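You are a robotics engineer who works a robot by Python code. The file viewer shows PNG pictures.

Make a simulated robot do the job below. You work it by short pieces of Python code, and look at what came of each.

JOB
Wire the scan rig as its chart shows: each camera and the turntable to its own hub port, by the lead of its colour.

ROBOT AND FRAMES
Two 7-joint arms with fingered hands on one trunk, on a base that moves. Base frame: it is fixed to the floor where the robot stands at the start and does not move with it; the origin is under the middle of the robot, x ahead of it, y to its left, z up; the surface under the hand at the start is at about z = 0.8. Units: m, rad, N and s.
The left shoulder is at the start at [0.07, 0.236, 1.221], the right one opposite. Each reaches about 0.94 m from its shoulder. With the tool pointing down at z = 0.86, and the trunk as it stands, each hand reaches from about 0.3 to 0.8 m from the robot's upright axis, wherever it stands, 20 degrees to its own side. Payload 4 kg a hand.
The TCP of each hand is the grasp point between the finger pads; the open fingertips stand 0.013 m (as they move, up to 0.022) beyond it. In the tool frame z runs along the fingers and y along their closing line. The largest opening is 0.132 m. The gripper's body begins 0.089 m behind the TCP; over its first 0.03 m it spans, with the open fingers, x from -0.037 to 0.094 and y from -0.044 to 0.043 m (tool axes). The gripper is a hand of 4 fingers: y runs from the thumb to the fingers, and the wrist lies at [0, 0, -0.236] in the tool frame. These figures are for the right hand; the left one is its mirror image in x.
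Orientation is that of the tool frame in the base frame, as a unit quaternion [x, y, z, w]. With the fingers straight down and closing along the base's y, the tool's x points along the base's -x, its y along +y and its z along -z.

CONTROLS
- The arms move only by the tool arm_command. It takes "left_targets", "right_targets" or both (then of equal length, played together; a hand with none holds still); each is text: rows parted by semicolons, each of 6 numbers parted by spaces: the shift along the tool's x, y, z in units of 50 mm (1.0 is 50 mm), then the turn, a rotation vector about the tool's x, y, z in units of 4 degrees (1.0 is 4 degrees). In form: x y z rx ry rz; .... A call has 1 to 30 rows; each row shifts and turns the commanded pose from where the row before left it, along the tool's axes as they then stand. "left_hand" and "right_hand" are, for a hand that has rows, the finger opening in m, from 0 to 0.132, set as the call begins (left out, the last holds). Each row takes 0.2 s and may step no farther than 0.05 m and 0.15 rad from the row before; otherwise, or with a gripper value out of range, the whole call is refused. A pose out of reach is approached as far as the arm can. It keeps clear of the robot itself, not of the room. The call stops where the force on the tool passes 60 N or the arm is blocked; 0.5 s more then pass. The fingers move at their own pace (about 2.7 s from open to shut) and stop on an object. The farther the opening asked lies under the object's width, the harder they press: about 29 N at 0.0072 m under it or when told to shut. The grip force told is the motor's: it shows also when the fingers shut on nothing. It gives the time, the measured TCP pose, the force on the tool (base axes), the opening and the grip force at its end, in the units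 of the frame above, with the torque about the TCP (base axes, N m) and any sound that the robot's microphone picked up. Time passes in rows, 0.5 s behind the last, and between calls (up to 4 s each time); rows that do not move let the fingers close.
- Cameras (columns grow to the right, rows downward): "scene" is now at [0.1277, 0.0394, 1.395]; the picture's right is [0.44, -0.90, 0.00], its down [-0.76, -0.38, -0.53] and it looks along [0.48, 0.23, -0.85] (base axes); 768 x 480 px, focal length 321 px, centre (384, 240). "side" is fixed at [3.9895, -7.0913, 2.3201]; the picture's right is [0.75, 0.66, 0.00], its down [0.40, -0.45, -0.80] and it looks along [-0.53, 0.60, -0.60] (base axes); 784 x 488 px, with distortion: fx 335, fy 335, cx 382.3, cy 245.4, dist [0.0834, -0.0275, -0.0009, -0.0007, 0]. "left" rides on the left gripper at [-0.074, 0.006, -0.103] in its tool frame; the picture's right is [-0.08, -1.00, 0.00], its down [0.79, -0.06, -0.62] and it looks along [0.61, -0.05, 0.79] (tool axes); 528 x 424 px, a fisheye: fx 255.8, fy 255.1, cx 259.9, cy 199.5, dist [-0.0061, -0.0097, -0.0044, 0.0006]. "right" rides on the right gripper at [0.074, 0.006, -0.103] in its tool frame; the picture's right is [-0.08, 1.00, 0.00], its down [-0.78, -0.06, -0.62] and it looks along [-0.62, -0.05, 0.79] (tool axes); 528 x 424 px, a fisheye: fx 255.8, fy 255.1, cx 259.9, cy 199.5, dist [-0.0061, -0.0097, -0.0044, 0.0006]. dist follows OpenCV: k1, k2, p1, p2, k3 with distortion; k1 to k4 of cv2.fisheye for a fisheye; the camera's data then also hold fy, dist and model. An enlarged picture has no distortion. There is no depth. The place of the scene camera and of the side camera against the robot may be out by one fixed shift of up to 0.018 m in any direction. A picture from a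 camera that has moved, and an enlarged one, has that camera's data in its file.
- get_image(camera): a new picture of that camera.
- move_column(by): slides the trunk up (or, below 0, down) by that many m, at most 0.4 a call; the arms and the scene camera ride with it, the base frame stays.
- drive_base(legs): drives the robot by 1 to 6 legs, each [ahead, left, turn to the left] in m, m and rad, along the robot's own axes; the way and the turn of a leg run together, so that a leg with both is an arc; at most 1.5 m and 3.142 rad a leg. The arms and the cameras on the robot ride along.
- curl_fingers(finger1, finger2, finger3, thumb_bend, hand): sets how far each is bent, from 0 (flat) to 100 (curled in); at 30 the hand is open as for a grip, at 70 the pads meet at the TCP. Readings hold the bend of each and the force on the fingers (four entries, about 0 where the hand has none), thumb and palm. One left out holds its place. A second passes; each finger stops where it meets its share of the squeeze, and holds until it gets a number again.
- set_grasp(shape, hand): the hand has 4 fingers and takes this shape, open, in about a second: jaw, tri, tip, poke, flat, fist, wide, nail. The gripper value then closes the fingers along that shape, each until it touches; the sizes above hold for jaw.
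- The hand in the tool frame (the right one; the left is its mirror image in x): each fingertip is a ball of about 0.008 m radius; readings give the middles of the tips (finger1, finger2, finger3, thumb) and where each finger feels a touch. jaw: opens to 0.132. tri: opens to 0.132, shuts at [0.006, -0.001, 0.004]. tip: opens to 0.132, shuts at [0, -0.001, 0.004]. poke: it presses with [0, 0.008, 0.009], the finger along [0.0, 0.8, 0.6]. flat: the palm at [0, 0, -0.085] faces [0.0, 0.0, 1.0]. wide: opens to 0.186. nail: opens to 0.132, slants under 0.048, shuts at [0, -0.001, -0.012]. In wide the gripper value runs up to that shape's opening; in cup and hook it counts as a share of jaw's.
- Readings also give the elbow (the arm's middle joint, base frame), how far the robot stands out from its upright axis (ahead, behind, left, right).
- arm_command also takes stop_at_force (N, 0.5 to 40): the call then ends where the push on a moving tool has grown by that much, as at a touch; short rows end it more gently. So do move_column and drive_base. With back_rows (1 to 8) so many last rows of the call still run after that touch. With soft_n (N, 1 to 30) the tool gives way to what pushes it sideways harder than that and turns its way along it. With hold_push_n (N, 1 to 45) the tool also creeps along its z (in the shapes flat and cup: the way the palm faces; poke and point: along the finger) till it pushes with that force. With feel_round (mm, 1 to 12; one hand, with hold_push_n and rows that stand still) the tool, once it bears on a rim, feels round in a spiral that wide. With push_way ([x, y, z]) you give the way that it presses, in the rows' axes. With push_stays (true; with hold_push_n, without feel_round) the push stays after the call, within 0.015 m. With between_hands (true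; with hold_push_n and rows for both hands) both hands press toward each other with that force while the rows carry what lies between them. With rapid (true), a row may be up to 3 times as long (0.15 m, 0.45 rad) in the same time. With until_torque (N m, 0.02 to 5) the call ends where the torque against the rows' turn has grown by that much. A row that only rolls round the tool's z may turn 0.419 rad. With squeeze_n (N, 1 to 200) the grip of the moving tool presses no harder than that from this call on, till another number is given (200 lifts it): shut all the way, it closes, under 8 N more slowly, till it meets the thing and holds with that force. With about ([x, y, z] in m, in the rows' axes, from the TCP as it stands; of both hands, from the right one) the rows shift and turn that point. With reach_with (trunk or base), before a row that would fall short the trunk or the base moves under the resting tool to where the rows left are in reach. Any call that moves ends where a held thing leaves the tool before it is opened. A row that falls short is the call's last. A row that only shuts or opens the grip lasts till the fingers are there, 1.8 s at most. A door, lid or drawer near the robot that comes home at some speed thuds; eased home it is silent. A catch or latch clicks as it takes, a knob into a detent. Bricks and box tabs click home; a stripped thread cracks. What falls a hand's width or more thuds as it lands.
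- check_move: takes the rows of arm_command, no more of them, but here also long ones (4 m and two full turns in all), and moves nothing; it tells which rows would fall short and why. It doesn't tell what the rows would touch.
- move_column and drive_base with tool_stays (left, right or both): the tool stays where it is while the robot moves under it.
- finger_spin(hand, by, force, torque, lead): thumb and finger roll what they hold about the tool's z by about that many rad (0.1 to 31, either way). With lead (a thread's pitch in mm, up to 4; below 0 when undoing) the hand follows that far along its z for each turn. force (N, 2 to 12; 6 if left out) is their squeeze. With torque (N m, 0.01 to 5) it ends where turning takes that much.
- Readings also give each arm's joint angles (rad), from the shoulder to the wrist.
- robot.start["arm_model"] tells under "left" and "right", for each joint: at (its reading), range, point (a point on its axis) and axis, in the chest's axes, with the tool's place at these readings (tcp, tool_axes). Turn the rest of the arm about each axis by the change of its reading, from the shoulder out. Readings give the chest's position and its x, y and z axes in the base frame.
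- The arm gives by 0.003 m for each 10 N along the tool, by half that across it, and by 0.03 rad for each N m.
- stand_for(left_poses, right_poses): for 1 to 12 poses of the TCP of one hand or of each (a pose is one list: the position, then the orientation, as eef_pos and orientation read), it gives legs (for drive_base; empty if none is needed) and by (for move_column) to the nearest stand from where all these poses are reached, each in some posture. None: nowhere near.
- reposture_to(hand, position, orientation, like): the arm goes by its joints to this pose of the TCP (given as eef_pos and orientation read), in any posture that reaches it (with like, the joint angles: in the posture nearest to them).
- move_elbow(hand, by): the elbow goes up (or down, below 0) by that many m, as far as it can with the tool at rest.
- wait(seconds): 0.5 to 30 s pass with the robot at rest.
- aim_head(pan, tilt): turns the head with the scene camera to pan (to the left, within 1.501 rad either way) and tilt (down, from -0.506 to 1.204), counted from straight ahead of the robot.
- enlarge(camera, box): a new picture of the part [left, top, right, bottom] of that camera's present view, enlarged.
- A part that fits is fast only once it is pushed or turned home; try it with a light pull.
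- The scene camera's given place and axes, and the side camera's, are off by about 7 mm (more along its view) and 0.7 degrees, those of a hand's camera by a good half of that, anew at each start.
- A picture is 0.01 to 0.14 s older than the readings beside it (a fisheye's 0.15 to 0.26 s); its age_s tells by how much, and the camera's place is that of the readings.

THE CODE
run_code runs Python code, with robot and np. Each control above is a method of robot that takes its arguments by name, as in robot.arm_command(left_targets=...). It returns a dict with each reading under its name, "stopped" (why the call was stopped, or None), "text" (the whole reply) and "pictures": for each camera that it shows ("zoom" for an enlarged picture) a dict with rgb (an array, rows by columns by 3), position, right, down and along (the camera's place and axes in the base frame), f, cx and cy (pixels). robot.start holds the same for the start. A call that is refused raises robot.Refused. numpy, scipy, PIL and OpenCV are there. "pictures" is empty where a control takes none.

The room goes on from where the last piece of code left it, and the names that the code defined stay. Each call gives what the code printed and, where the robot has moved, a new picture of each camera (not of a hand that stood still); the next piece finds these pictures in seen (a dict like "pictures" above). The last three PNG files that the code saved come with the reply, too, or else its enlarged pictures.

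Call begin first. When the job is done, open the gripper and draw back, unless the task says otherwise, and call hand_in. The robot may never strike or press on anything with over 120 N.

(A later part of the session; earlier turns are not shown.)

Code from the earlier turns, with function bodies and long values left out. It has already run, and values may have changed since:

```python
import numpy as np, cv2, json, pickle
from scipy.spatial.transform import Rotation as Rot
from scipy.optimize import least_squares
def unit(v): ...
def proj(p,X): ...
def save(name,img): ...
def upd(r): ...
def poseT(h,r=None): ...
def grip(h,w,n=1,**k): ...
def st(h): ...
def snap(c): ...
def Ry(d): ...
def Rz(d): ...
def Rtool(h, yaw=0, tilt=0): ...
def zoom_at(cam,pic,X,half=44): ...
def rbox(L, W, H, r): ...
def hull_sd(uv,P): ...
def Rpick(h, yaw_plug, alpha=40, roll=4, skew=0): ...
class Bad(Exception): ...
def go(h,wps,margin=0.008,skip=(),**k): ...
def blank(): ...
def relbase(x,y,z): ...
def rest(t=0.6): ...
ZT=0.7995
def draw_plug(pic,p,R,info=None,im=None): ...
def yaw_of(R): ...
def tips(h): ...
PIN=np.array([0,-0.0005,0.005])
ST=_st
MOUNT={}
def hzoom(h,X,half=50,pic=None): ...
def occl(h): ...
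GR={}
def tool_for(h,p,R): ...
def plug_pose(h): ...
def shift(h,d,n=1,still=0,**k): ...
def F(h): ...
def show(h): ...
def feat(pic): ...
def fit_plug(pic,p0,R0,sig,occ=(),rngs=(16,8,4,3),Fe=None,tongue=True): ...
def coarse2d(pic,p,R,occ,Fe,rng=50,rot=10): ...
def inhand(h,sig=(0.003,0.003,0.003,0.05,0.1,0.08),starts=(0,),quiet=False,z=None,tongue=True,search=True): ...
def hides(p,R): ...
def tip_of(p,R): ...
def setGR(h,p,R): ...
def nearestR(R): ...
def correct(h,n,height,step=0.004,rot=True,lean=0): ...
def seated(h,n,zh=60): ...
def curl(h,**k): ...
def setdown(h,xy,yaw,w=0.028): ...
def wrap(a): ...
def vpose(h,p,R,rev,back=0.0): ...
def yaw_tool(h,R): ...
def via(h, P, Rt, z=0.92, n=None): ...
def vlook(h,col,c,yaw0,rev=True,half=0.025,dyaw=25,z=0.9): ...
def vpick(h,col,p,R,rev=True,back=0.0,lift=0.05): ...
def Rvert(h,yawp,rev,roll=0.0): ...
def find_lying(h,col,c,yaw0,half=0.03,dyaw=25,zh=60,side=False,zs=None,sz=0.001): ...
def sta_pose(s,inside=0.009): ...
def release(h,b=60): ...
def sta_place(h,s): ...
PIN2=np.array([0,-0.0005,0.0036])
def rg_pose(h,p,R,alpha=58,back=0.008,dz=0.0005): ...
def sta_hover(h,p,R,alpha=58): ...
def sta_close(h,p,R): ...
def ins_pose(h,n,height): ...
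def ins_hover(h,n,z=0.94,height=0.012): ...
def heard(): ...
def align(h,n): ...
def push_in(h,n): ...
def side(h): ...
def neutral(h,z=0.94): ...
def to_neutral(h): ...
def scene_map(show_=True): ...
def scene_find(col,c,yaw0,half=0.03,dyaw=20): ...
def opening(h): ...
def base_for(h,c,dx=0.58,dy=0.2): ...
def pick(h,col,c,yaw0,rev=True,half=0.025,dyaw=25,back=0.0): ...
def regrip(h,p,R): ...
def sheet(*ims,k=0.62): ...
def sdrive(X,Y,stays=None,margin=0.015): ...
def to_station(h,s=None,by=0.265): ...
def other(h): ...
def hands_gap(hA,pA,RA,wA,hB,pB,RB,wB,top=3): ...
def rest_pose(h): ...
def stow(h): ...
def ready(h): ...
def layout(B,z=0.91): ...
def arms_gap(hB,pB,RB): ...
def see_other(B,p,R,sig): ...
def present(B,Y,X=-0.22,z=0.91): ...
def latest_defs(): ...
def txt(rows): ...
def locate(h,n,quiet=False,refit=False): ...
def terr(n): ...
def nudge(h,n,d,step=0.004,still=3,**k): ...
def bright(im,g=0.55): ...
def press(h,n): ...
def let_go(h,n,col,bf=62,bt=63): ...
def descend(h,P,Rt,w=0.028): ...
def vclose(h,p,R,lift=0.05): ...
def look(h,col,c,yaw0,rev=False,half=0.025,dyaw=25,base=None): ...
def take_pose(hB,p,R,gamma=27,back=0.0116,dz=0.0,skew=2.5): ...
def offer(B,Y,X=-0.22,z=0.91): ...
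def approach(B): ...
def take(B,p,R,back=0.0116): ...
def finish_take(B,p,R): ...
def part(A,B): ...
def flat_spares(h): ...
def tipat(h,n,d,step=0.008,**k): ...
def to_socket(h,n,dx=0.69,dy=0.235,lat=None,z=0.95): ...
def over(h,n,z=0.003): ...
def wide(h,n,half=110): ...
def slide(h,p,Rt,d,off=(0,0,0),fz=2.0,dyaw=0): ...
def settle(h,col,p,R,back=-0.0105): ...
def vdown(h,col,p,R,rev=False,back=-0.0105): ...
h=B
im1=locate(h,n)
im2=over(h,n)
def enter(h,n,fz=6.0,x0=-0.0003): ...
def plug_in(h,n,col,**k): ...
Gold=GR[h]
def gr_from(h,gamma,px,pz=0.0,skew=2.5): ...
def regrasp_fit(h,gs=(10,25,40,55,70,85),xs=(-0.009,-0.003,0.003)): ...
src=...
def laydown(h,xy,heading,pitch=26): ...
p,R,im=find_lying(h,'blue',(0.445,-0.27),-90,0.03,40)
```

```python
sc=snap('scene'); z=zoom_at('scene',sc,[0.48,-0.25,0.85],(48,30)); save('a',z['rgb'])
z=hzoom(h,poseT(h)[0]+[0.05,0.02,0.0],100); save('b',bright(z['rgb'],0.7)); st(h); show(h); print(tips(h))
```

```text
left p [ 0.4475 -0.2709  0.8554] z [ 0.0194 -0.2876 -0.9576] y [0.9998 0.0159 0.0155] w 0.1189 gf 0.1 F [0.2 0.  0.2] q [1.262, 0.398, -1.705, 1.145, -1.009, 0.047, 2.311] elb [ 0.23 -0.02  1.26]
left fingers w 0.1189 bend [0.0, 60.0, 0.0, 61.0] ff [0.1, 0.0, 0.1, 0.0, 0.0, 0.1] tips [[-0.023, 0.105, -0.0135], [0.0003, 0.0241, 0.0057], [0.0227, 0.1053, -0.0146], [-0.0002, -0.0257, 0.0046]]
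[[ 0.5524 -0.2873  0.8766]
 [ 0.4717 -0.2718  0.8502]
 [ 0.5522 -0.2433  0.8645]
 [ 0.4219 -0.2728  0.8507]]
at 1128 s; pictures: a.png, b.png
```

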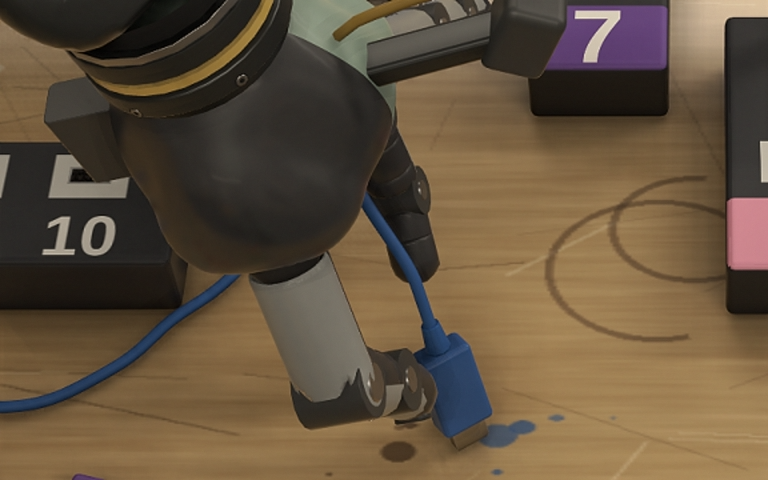

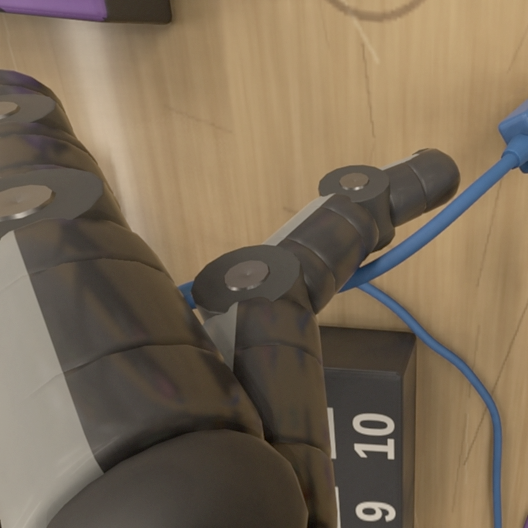

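```python
shift(h,[0,0,-0.012],3,1,stop_at_force=3)
for b in(20,35,45): curl(h,finger3=b,finger1=b)
rest(); show(h); z=hzoom(h,poseT(h)[0]+[0.02,0.02,-0.03],120); save('a',bright(z['rgb'],0.7))
```

```text
left fingers w 0.1031 bend [14.0, 60.0, 23.0, 61.0] ff [0.1, 0.0, 0.1, 0.1, 0.0, 0.0] tips [[-0.0224, 0.0903, -0.0026], [0.0003, 0.0241, 0.0057], [0.0234, 0.0813, 0.0026], [-0.0002, -0.0257, 0.0046]]
at 1133 s; pictures: scene, left, side, a.png
```

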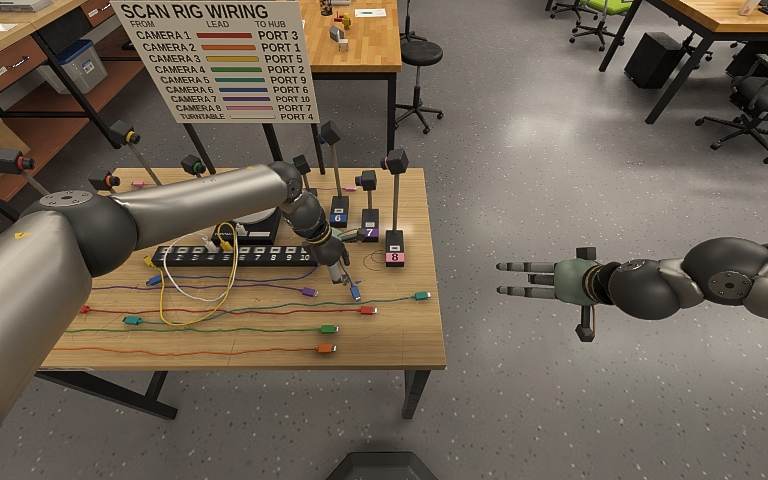

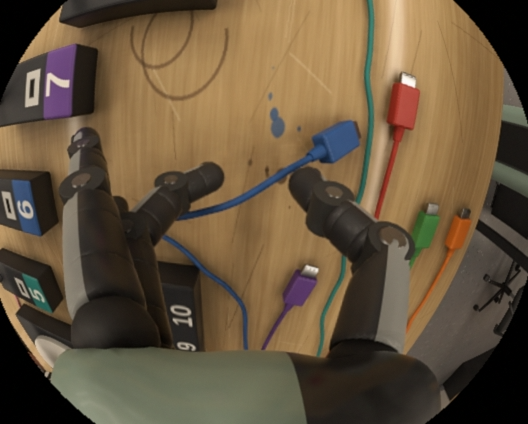

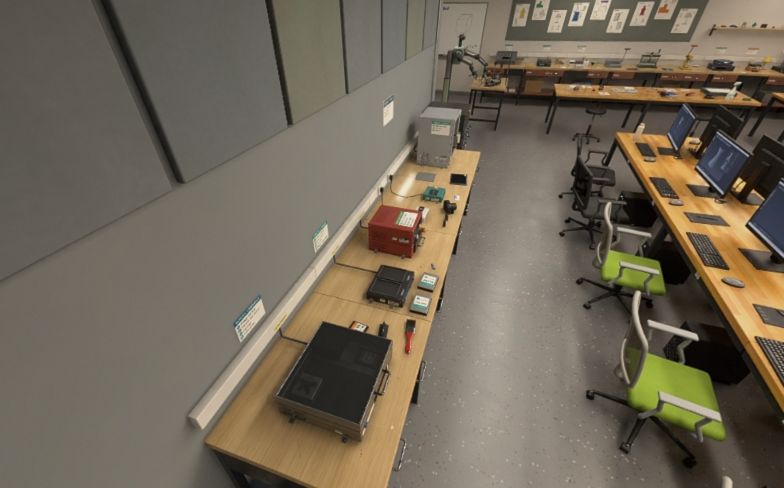

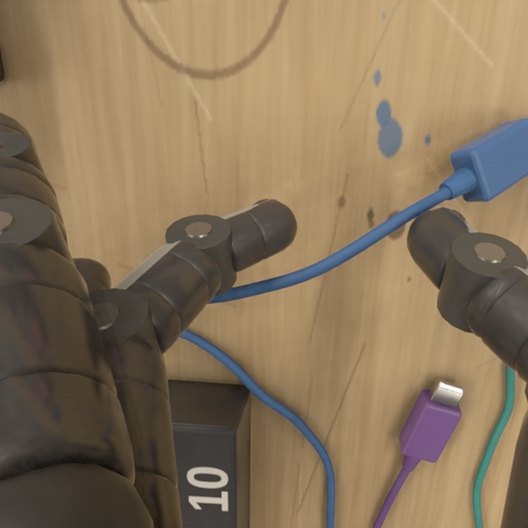

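```python
curl(h,finger3=42,finger1=30); curl(h,finger3=42,finger1=30); show(h)
shift(h,[0,-0.01,0.02],4,2); shift(h,[-0.01,-0.02,0.04],5,2); rest(); show(h)
z=hzoom(h,[0.45,-0.26,0.80],120); save('a',bright(z['rgb'],0.7))
```

```text
left fingers w 0.0962 bend [21.0, 60.0, 27.0, 61.0] ff [0.1, 0.0, 0.1, 0.0, 0.0, 0.1] tips [[-0.0227, 0.0836, 0.0019], [0.0003, 0.0241, 0.0057], [0.0222, 0.0771, 0.0036], [-0.0002, -0.0257, 0.0046]]
left fingers w 0.0875 bend [30.0, 60.0, 27.0, 61.0] ff [0.0, 0.0, 0.0, 0.1, 0.0, 0.0] tips [[-0.0224, 0.0743, 0.0051], [0.0003, 0.0241, 0.0057], [0.0222, 0.0771, 0.0036], [-0.0002, -0.0257, 0.0046]]
at 1139 s; pictures: scene, left, side, a.png
```

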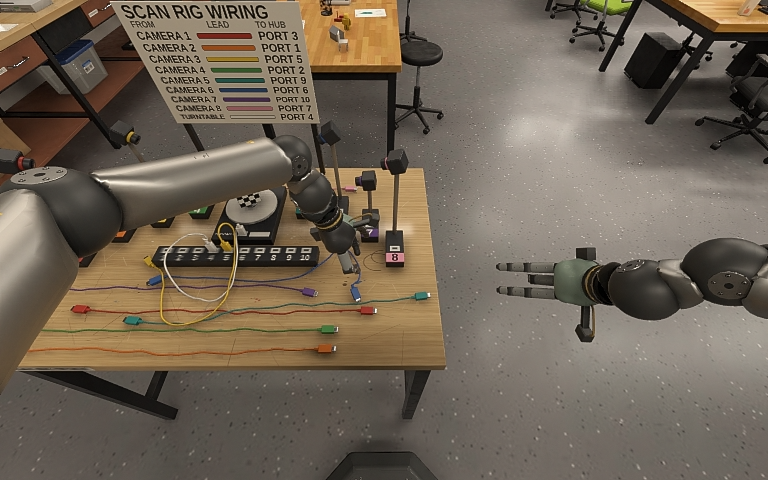

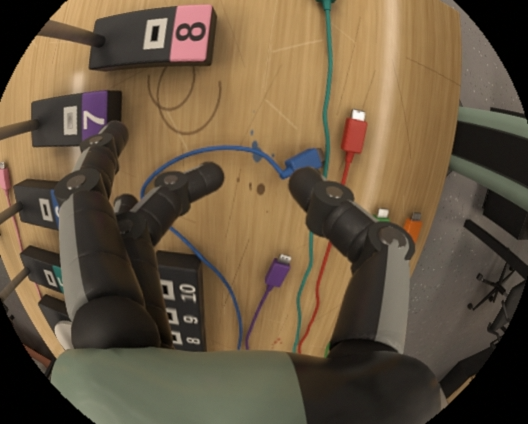

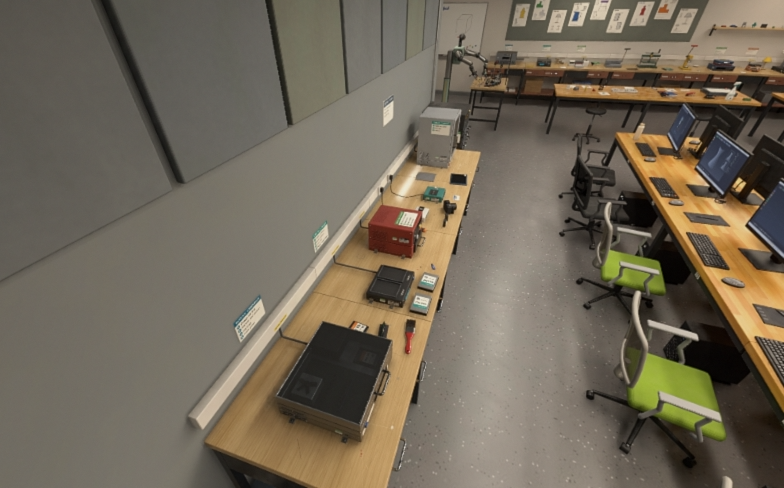

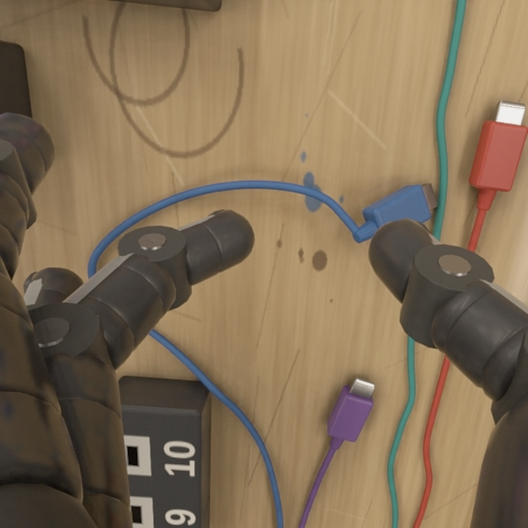

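```python
shift(h,[0,0,0.03],2,1); grip(h,None,1,squeeze_n=20); upd(robot.set_grasp(shape='tip',hand='left')); grip('left',0.028,8)
A='right';B='left'
ready(A); sdrive(*base_for(A,(0.40,-0.29)))
P,Rt=vpose(A,np.array([0.40,-0.29,0]),Rz(-160),False)
if ST['r'][A+'_shape']!='tip': upd(robot.set_grasp(shape='tip',hand=A))
go(A,via(A,P+[0,0,0.05],Rt,0.9),w=0.028); rest()
p,R,im=find_lying(A,'blue',(0.40,-0.29),-160,0.025,30); save('a',im)
```

```text
blue p [ 0.396  -0.2945  0.8054] yaw -156.1 inl 0.62 score 0.50
at 1158 s; pictures: scene, right, left, side, a.png
```

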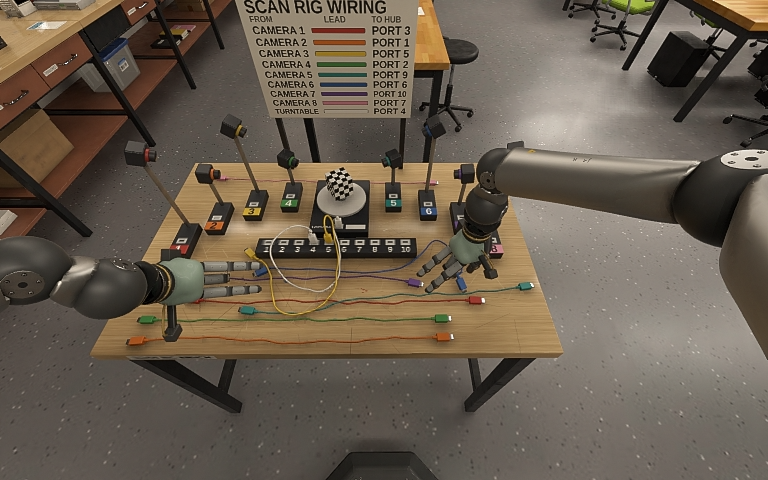

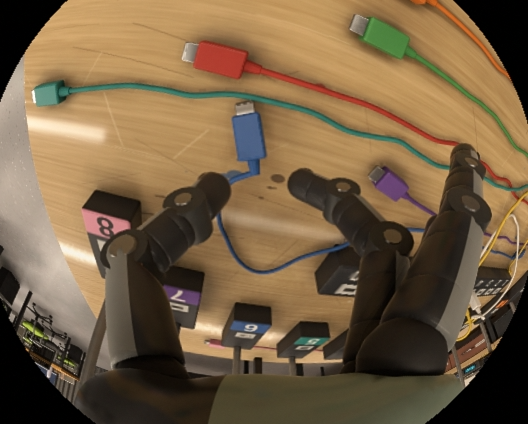

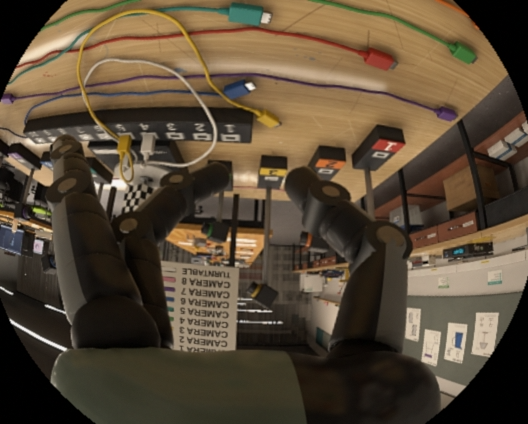

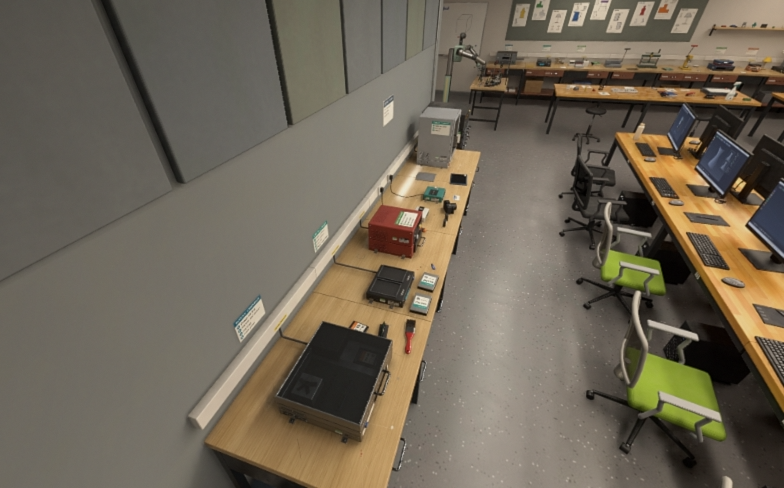

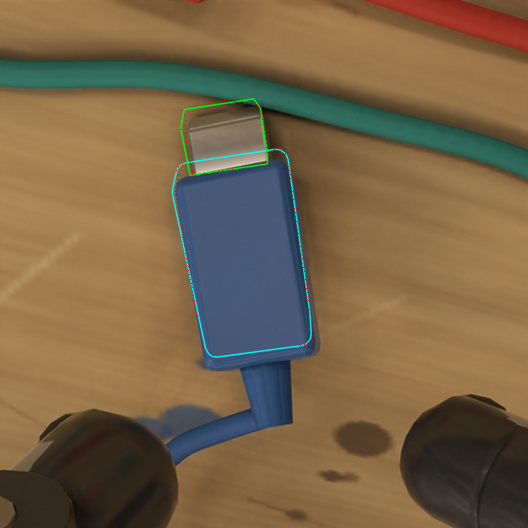

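```python
z=hzoom(A,p,60); Fe=feat(z); best=None
for pit in(10,20,30):
    R0=Rz(yaw_of(R))@Ry(pit); p0=p.copy(); p0[2]=ZT+0.002+0.0238*np.sin(np.radians(pit))
    p0,R0=coarse2d(z,p0,R0,occl(A),Fe)
    c=fit_plug(z,p0,R0,(0.003,0.003,0.003,0.15,0.15,0.08),occl(A),Fe=Fe,rngs=(12,7,4,3)); print(pit,c[0],Rot.from_matrix(c[1]).as_euler('ZYX',degrees=True),c[2]['score'])
    if best is None or c[2]['score']>best[2]['score']: best=c
p,R,info=best; save('a',draw_plug(z,p,R,info))
```

```text
10 [ 0.3966 -0.2939  0.8086] [-154.4888   23.9008    3.471 ] 0.838653289656217
20 [ 0.3965 -0.2939  0.8089] [-154.4057   25.4045    3.5009] 0.8517815209474874
30 [ 0.3963 -0.2939  0.8095] [-154.1464   26.9905    3.5986] 0.8352525335791954
at 1158 s; pictures: a.png
```

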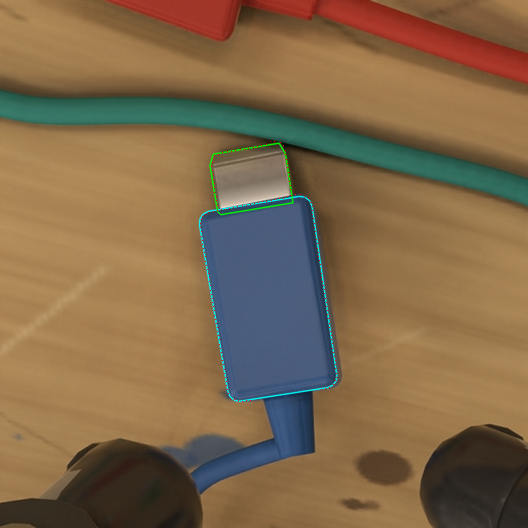

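```python
h=A
grip(h,0.002,8,squeeze_n=10); show(h)
Rt=poseT(h)[1]; T=np.array(ST['r'][h+'_fingertips'])[[1,3]].mean(0)
q=p+R@[-0.006,0,0.006]; P=q+[0,0,0.0115]-Rt@T
go(h,[(P+[0,0,0.012],Rt)],margin=0.003); shift(h,[0,0,-0.010],4,2,stop_at_force=2)
for i in range(14):
    shift(h,[0,0,-0.001],1,2); print(round(float(tips(h)[3,2]-ZT),4),F(h).round(1)[2],end='; ')
    if F(h)[2]>2.5: break
shift(h,[0,0,0.035],5,2,w=0.028); grip(h,None,4); rest()
p,R,im=find_lying(A,'blue',p,yaw_of(R),0.015,30); save('a',im)
```

```text
right tip w 0.0003 bend [27.0, 71.0, 19.0, 70.0] ff [0.1, 0.1, 0.0, 0.1, 0.1, 0.0] tips [[0.0229, 0.0783, 0.0024], [-0.0002, 0.0056, 0.0048], [-0.023, 0.0849, 0.0013], [0.0005, -0.0068, 0.0027]]
0.0317 -0.2; 0.0299 0.1; 0.0284 0.1; 0.0263 -0.1; 0.0261 -0.2; 0.0264 0.0; 0.0245 0.3; 0.0244 1.4; 0.0243 3.9; blue p [ 0.3965 -0.2947  0.8024] yaw -153.4 inl 0.91 score 0.81
at 1172 s; pictures: scene, right, side, a.png
```

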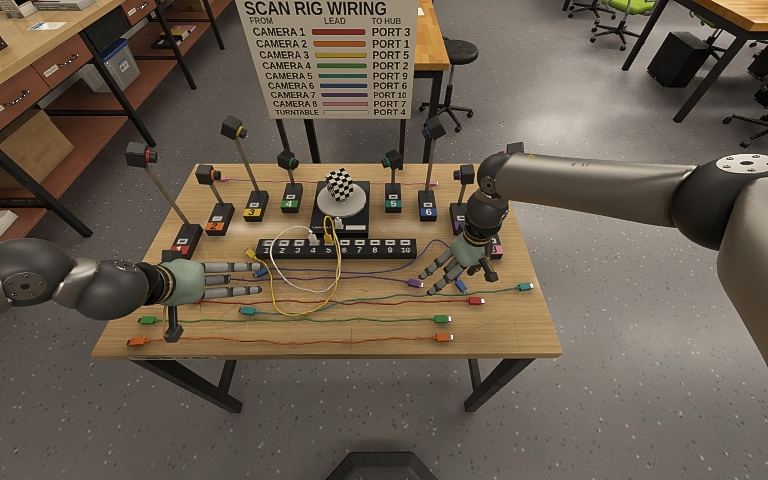

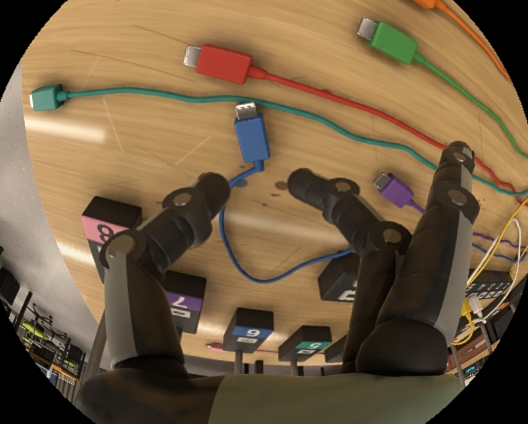

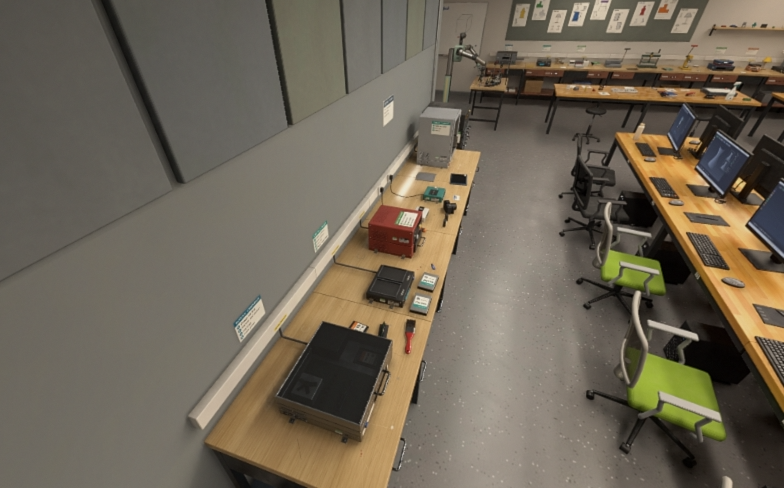

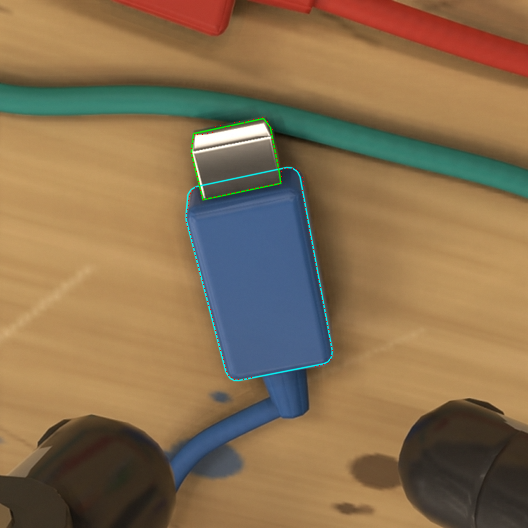

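```python
def feat_g(pic,g):
    f=(pic['rgb'].astype(np.float32)/255)**g; f=cv2.GaussianBlur(f,(0,0),0.8); k=1.0/max(np.mean(f),1e-3)
    return [f[...,i]*k for i in range(3)]
def test(hh,col,c,yaw):
    p,R,_=find_lying(hh,col,c,yaw,0.02,25); z=hzoom(hh,p,55); out=[]
    for Fe in(feat(z),feat_g(z,1.0),feat_g(z,1.6),feat_g(z,2.2)):
        c=fit_plug(z,p,R,(0.01,0.01,0.01,0.01,0.01,0.05),occl(hh),Fe=Fe,rngs=(5,3,3),tongue=False); out.append('%.1f (%.2f)'%((c[0][2]-ZT-0.006)*1000,c[2]['inl']))
    print('   ',out,'dist %.3f'%np.linalg.norm(p-z['position']))
test(A,'blue',p,-153); test(A,'red',(0.352,-0.323),-90); test(A,'green',(0.306,-0.233),-88); test(A,'purple',(0.41,-0.18),-100)
test('left','teal',(0.33,0.236),80); test('left','red',(0.36,0.377),88); blank()
```

```text
blue p [ 0.3964 -0.2947  0.8025] yaw -153.4 inl 0.89 score 0.80
    ['-4.0 (0.91)', '-3.8 (0.91)', '-3.8 (0.90)', '-3.8 (0.90)'] dist 0.168
red p [ 0.353  -0.3233  0.8032] yaw -92.5 inl 0.95 score 0.91
    ['-2.8 (1.00)', '-2.6 (1.00)', '-2.8 (1.00)', '-3.5 (0.98)'] dist 0.155
green p [ 0.3049 -0.2319  0.8031] yaw -90.0 inl 1.00 score 0.91
    ['-3.1 (1.00)', '-3.2 (0.99)', '-3.2 (1.00)', '-3.3 (1.00)'] dist 0.172
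purple p [ 0.4048 -0.1728  0.8034] yaw -104.9 inl 0.86 score 0.79
    ['-3.0 (1.00)', '-2.4 (1.00)', '-2.4 (1.00)', '-2.7 (1.00)'] dist 0.217
teal p [0.3325 0.2365 0.8043] yaw 83.1 inl 0.97 score 0.91
    ['-1.7 (1.00)', '-0.7 (1.00)', '-0.7 (1.00)', '-0.0 (1.00)'] dist 0.254
red p [0.3628 0.3801 0.8051] yaw 84.1 inl 0.99 score 0.96
    ['-1.7 (1.00)', '-1.2 (0.98)', '-2.8 (0.97)', '-3.8 (0.99)'] dist 0.300
at 1172 s; pictures: a.png
```

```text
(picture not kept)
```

```python
def edge_pts(z,p,R,oc):
    c=fit_plug(z,p,R,(0.01,0.01,0.01,0.02,0.02,0.05),oc,Fe=feat_g(z,1.0),rngs=(5,3,3),tongue=False); return c
DATA=[]
def collect(hh,lst):
    for col,c,yaw in lst:
        p_,R_,_=find_lying(hh,col,c,yaw,0.02,25); z=hzoom(hh,p_,55 if np.linalg.norm(p_-poseT(hh)[0])<0.1 else 44); c=edge_pts(z,p_,R_,occl(hh))
        if c[2]['inl']>0.88: DATA.append((z,c[0],c[1],c[2]['E'],hh))
L4=[('blue',p[:2].copy(),-153),('red',(0.352,-0.323),-90),('green',(0.306,-0.233),-88)]
pb,Rb=p.copy(),R.copy()
collect(A,L4)
P0,R0=poseT(A)
for d,yw,tl in[([-0.03,0,-0.015],20,0),([-0.03,-0.02,0.0],50,15),([-0.05,0.0,-0.005],0,20)]:
    go(A,[(P0+d,Rtool(A,yw,tl))]); rest(); collect(A,L4[1:])
def res(x):
    Bd=rbox(*x[:4]/1000); out=[]
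    for k,(z,p_,R_,E,hh) in enumerate(DATA):
        v=x[4+4*k:8+4*k]; pp=np.array([p_[0]+v[0]/1000,p_[1]+v[1]/1000,ZT+x[2]/2000+v[3]/1000]); RR=Rz(yaw_of(R_)+v[2])
        out+=[hull_sd(proj(z,Bd@RR.T+pp),E)/0.7*0.3,[v[3]/0.7]]
    return np.concatenate(out)
s=least_squares(res,np.r_[30,18,12,1.8,np.zeros(4*len(DATA))],loss='soft_l1',f_scale=0.5); print(len(DATA),s.x[:4],s.x[7::4].round(2),np.sqrt(np.mean(s.fun**2))/0.3*0.7)
blank()
```

```text
blue p [ 0.3965 -0.2947  0.8024] yaw -153.4 inl 0.91 score 0.79
red p [ 0.353  -0.3233  0.8032] yaw -92.5 inl 0.94 score 0.91
green p [ 0.3049 -0.2319  0.8032] yaw -90.0 inl 1.00 score 0.91
red p [ 0.352  -0.3261  0.8037] yaw -92.7 inl 0.98 score 0.93
green p [ 0.3039 -0.2343  0.8035] yaw -90.1 inl 0.99 score 0.88
red p [ 0.3537 -0.324   0.8035] yaw -92.5 inl 0.93 score 0.88
green p [ 0.3052 -0.2323  0.8035] yaw -90.0 inl 0.87 score 0.79
red p [ 0.3534 -0.3243  0.8041] yaw -93.1 inl 0.98 score 0.89
green p [ 0.3056 -0.233   0.8031] yaw -90.0 inl 0.99 score 0.91
9 [29.6602 17.7099 11.7643  1.8533] [-2.4  -0.05 -0.49  0.54  0.29  0.25  0.41 -0.37  0.01] 0.5515369563425945
at 1178 s; pictures: scene, right, side, a.png
```

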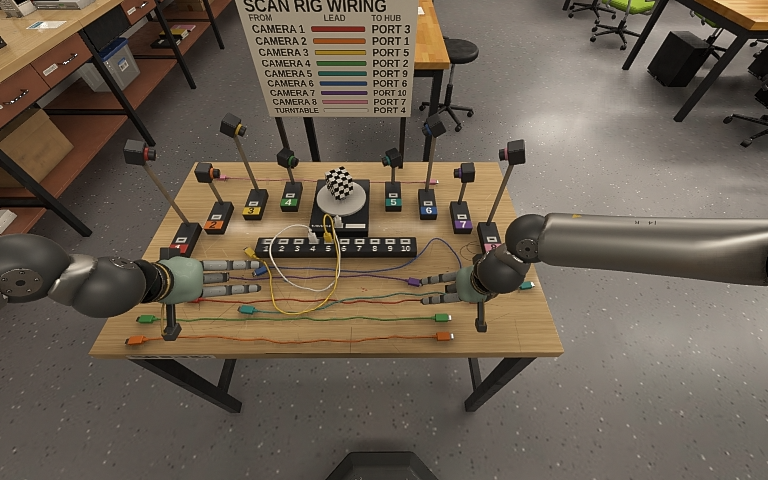

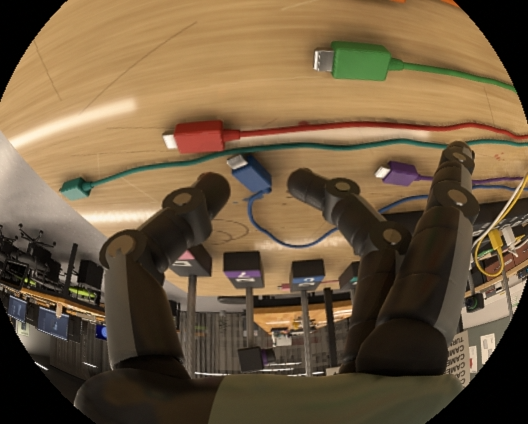

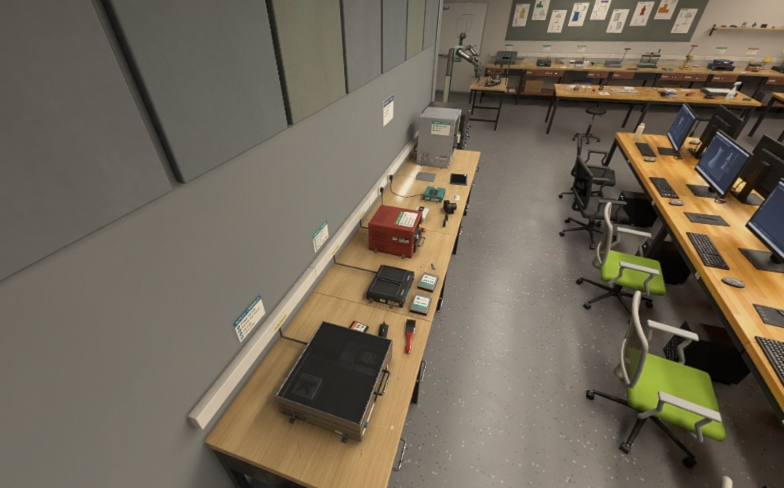

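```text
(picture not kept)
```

```python
src='''
BODY=rbox(0.02966,0.01771,0.01176,0.00185)
TONGUE=np.array([[x,y*a,z*b] for x,a,b in[(0.015,0.006,0.00225),(0.022,0.006,0.00225),(0.0238,0.0053,0.001)] for y in(-1,1) for z in(-1,1)])*0.986
def calib(h,n,x=-0.013,y=0.0):
    # touch the top in front of the slot: that fixes the depth of the plug along the camera's ray
    nudge(h,n,[x,y,0.005],stop_at_force=4); rest(0.5); locate(h,n,True); f0=F(h)[2]; nudge(h,n,[x,y,0.0025],stop_at_force=3); log=[]
    for i in range(12):
        shift(h,[0,0,-0.0006],1,3); f=F(h)[2]-f0; log.append(round(float(f),1))
        if f>1.8: break
    rest(0.5); f=F(h)[2]-f0; im=locate(h,n,True); e=terr(n); dz=-(e[2]+0.00012*f); p,R=plug_pose(h); zl=ST['zl']
    d=unit(tip_of(*ST['M'])-zl['position']); s=dz/d[2]; print('touch',log,'tip',(e*1000).round(1),'-> along ray %.1f mm'%(s*1000))
    shift(h,[0,0,0.004],2,2)
    if f<1.2 or abs(s)>0.0045: save('a',im); raise Bad('odd touch')
    p,R=plug_pose(h); pc=poseT(h)[0]+poseT(h)[1]@MOUNT[h][0]; setGR(h,p+unit(p-pc)*s,R); rest(0.5); ST['cal']=s
    return locate(h,n)
def take_pose(hB,p,R,gamma=27,back=0.0112,dz=0.0,skew=2.5):
    Rt=R@Rpick(hB,0,90-gamma,0.5,skew); return p+R@[-back,0,dz]-Rt@PIN2,Rt
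'''
exec(src); open('lib44.py','w').write(src)
p,R,im=vlook(A,'blue',pb,yaw_of(Rb),False,0.01,10)
p,R,im1=vdown(A,'blue',p,R,back=-0.0108); im2=vclose(A,p,R); sheet(im1,im2,k=0.8)
```

```text
blue p [ 0.3949 -0.2971  0.8061] yaw -153.2 inl 0.95 score 0.91
blue p [ 0.3951 -0.2966  0.8042] yaw -153.4 inl 0.98 score 0.90
blue p [ 0.3949 -0.2959  0.8056] yaw -153.3 inl 0.96 score 0.88
blue p [ 0.3952 -0.2961  0.8058] yaw -155.2 inl 0.96 score 0.85
down: heights [12.6 14. ] ff [0.0, 0.0, 0.0, 0.1, 0.0, 0.0] F [-0.8 -0.7  7.5] tips in plug [[11.5, -22.7, 6.3], [11.0, 24.7, 7.7]]
Traceback (most recent call last):
  File "code140", line 21, in <module>
    p,R,im1=vdown(A,'blue',p,R,back=-0.0108); im2=vclose(A,p,R); sheet(im1,im2,k=0.8)
            ~~~~~^^^^^^^^^^^^^^^^^^^^^^^^^^^
Bad: fingers not well placed
at 1190 s; pictures: scene, right, side, a.png
```

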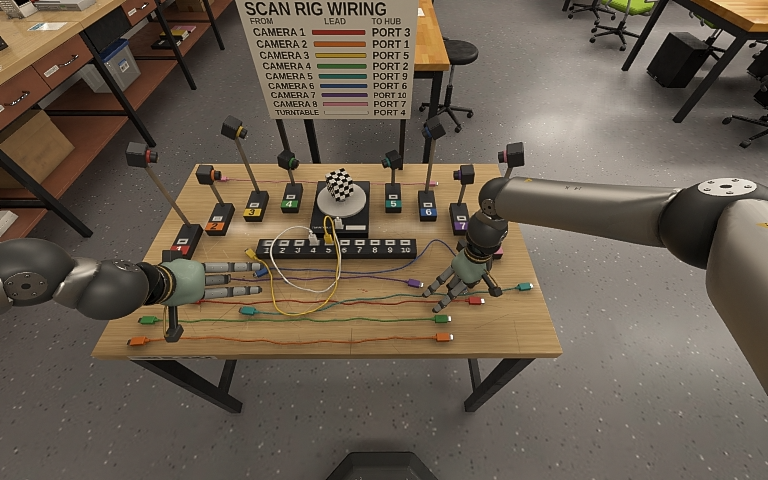

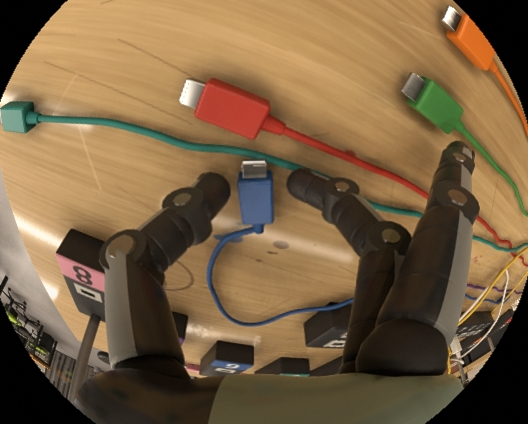

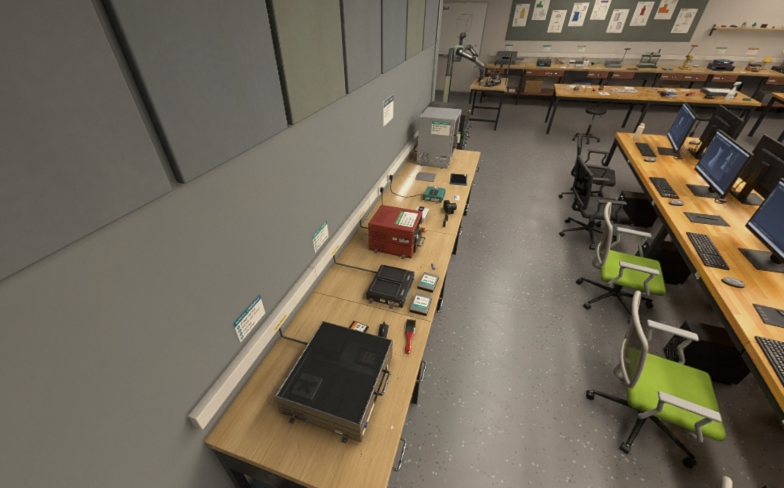

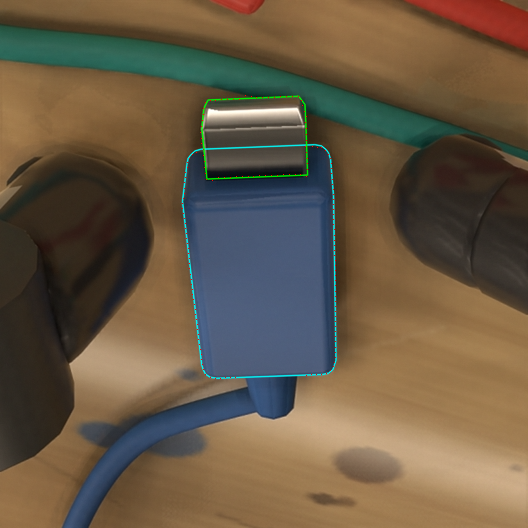

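```python
h=A
shift(h,[0,0,0.005],2,1); shift(h,-R[:,0]*0.012*[1,1,0],2,1)
for i in range(16):
    shift(h,[0,0,-0.0008],1,2)
    if F(h)[2]>1.0: break
print(((tips(h)[[1,3],2]-ZT)*1000).round(1),ST['r'][h+'_finger forces'],F(h).round(1))
shift(h,[0,0,0.0006],1,1); r=shift(h,R[:,0]*0.018*[1,1,0],6,2,stop_at_force=4); print(F(h).round(1),r['stopped']); shift(h,-R[:,0]*0.007*[1,1,0]+[0,0,0.001],2,2)
p,R,im1=settle(A,'blue',p,R,back=-0.0108); im2=vclose(A,p,R); sheet(im1,im2,k=0.8)
```

```text
[ 9.4 11. ] [0.1, 0.9, 0.0, 0.0, 0.8, 0.1] [0.2 0.4 1.1]
[0.8 0.3 1.5] None
blue p [ 0.3946 -0.2968  0.8047] yaw -155.1 inl 0.96 score 0.86
blue p [ 0.3953 -0.2954  0.8058] yaw -155.1 inl 0.96 score 0.87
blue p [ 0.3937 -0.2966  0.8051] yaw -157.1 inl 0.88 score 0.82
down: heights [ 9.8 11.4] ff [0.0, 2.4, 0.2, 0.0, 3.5, 0.0] F [-0.3  0.1  6.1] tips in plug [[11.8, -21.9, 4.2], [9.3, 24.3, 5.8]]
inhand: pinch in plug [9.5 1.  4.2] gamma 88.7 change [ 1.4 -2.1  0.5] [2.  1.3 2.7] inl 0.94 score 0.82
inhand: pinch in plug [9.9 1.3 5.2] gamma 88.2 change [-0.5 -0.3 -0.9] [ 0.2  0.5 -0. ] inl 0.94 score 0.83
ff [0.0, 15.1, 0.0, 0.1, 15.2, 0.0] open 0.0122 F [-0.3 -0.1 -0.5]
at 1212 s; pictures: scene, right, side, a.png
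```

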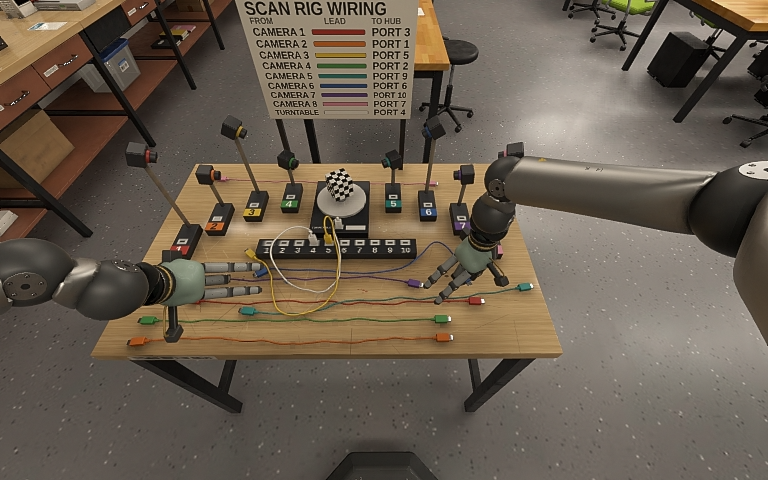

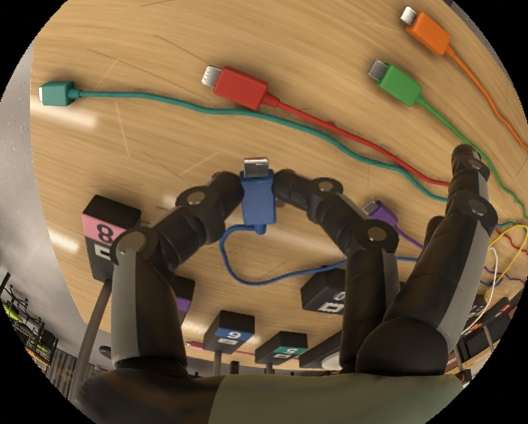

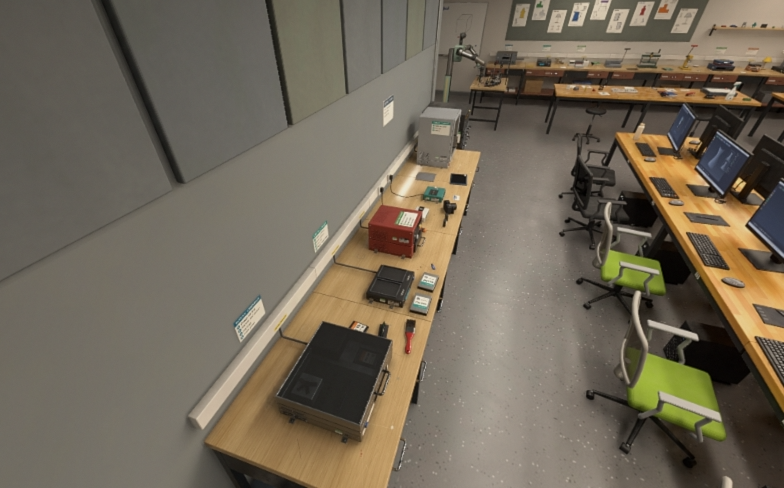

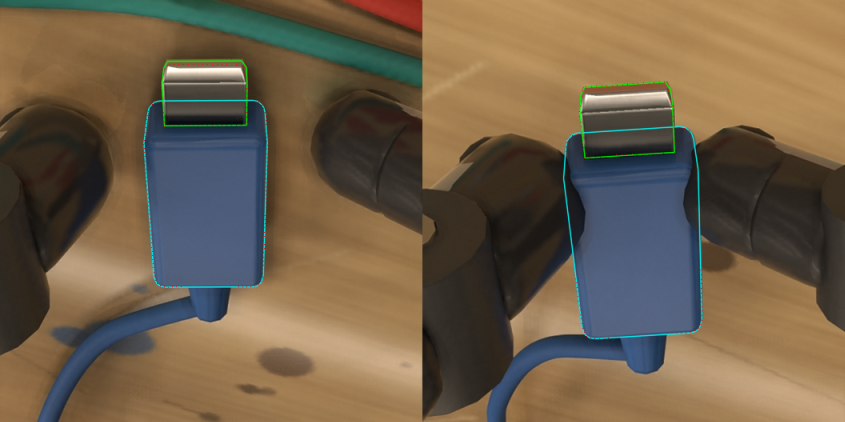

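```python
pa,Ra=poseT(A); go(A,[(np.r_[pa[0]-0.01,pa[1]+0.02,0.91],Ra)])
im0=offer(B,-0.17); p,R,im1=approach(B); sheet(im0,im1,k=0.8)
```

```text
inhand: pinch in plug [9.8 1.4 5.6] gamma 87.3 change [ 0.  -0.1 -0.3] [0.2 0.9 0.1] inl 0.79 score 0.72
[(('finger', 'thumb'), 0.005), (('thumb', 'finger'), 0.0051), (('palm', 'cam'), 0.0108), (('thumb', 'thumb'), 0.0237)]
seen: off [0.7 1.2 1.7] [ 0.7 -1.   0.2] score 0.71
at 1227 s; pictures: scene, right, left, side, a.png
```

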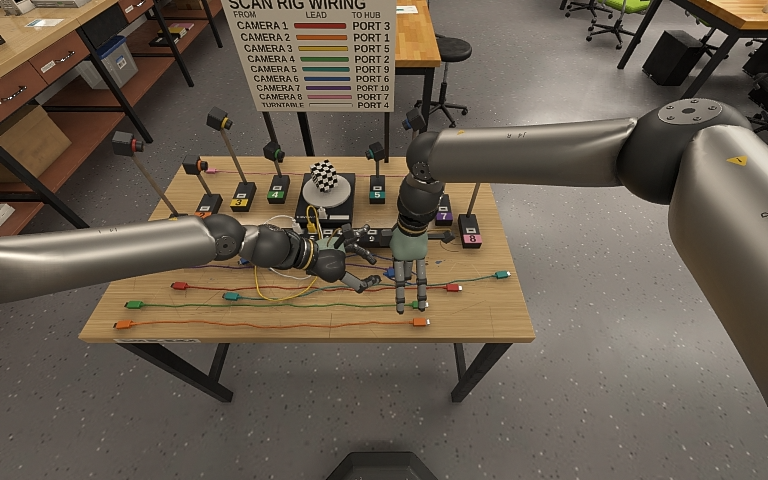

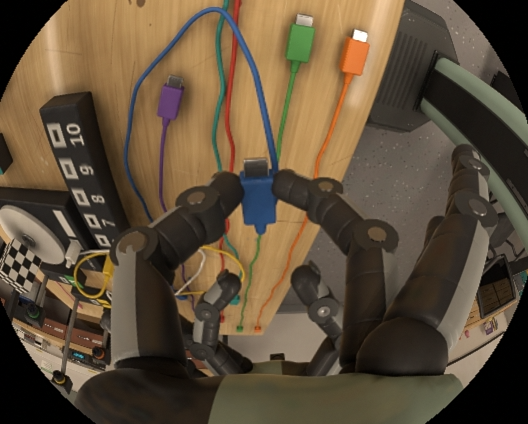

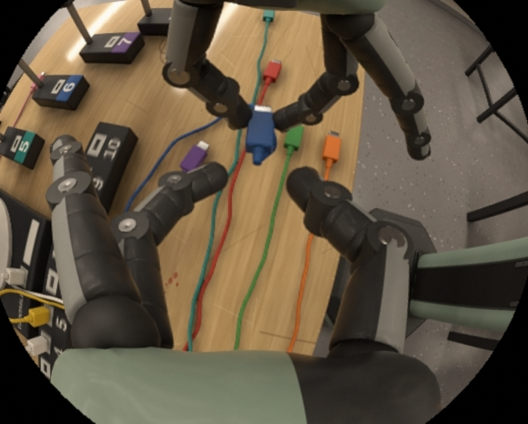

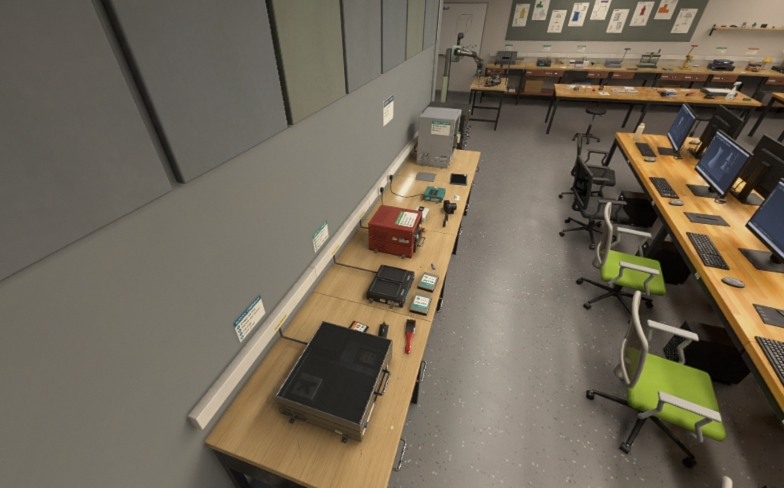

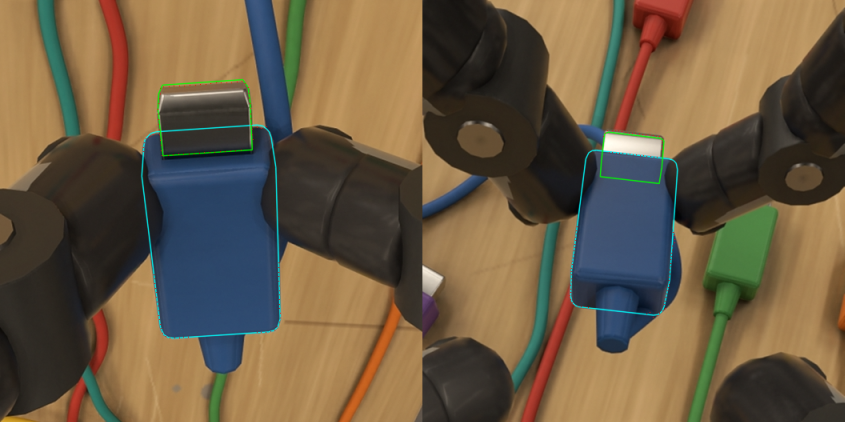

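```python
im2=take(B,p,R,back=0.0112); h=B; n='p6'
im=to_socket(h,n); sheet(im2,im,wide(h,n),k=0.8)
```

```text
seen: off [ 0.8  0.  -0.2] [ 0.1 -0.4  0.1] score 0.72
seen: off [-0.3  0.3  1.5] [ 0.1 -0.1  0.3] score 0.75
seen: off [-0.2 -1.1 -1.9] [ 0.3 -0.2 -0.4] score 0.78
seen: off [-0.   0.1  0.3] [ 0.1 -0.5 -0. ] score 0.77
tips in plug [[-11.0, 22.8, -0.0], [-9.2, -23.5, 0.1]]
B [0.0, 5.2, 0.0, 0.0, 5.4, 0.1] A [0.0, 15.1, 0.0, 0.0, 15.3, 0.0] [-0.2  0.2  0.1]
seen: off [0.9 0.6 0.1] [-0.4  0.   0.1] score 0.83
B [0.0, 13.9, 0.0, 0.0, 13.8, 0.0] tips in plug [[-12.5, 13.7, 1.2], [-11.5, -16.2, 1.3]]
inhand: pinch in plug [-10.3  -0.5   0.2] gamma 28.6 change [-1.1  0.4  1.2] [-0.6 -0.9 -0.9] inl 0.93 score 0.88
ff [0.0, 23.5, 0.1, 0.0, 23.5, 0.0]
clear at seat [(0.0001, 'boot_p5', 'thumb'), (0.0018, 'plug_p5', 'thumb'), (0.015, 'hub', 'thumb')]
tip err [-20.9   2.2   7. ] turn [ 0.2  0.  -0.2] plug inl 0.84 sock inl 0.65 F [-0.4  0.1 -0.2]
at 1264 s; pictures: scene, right, left, side, a.png
```

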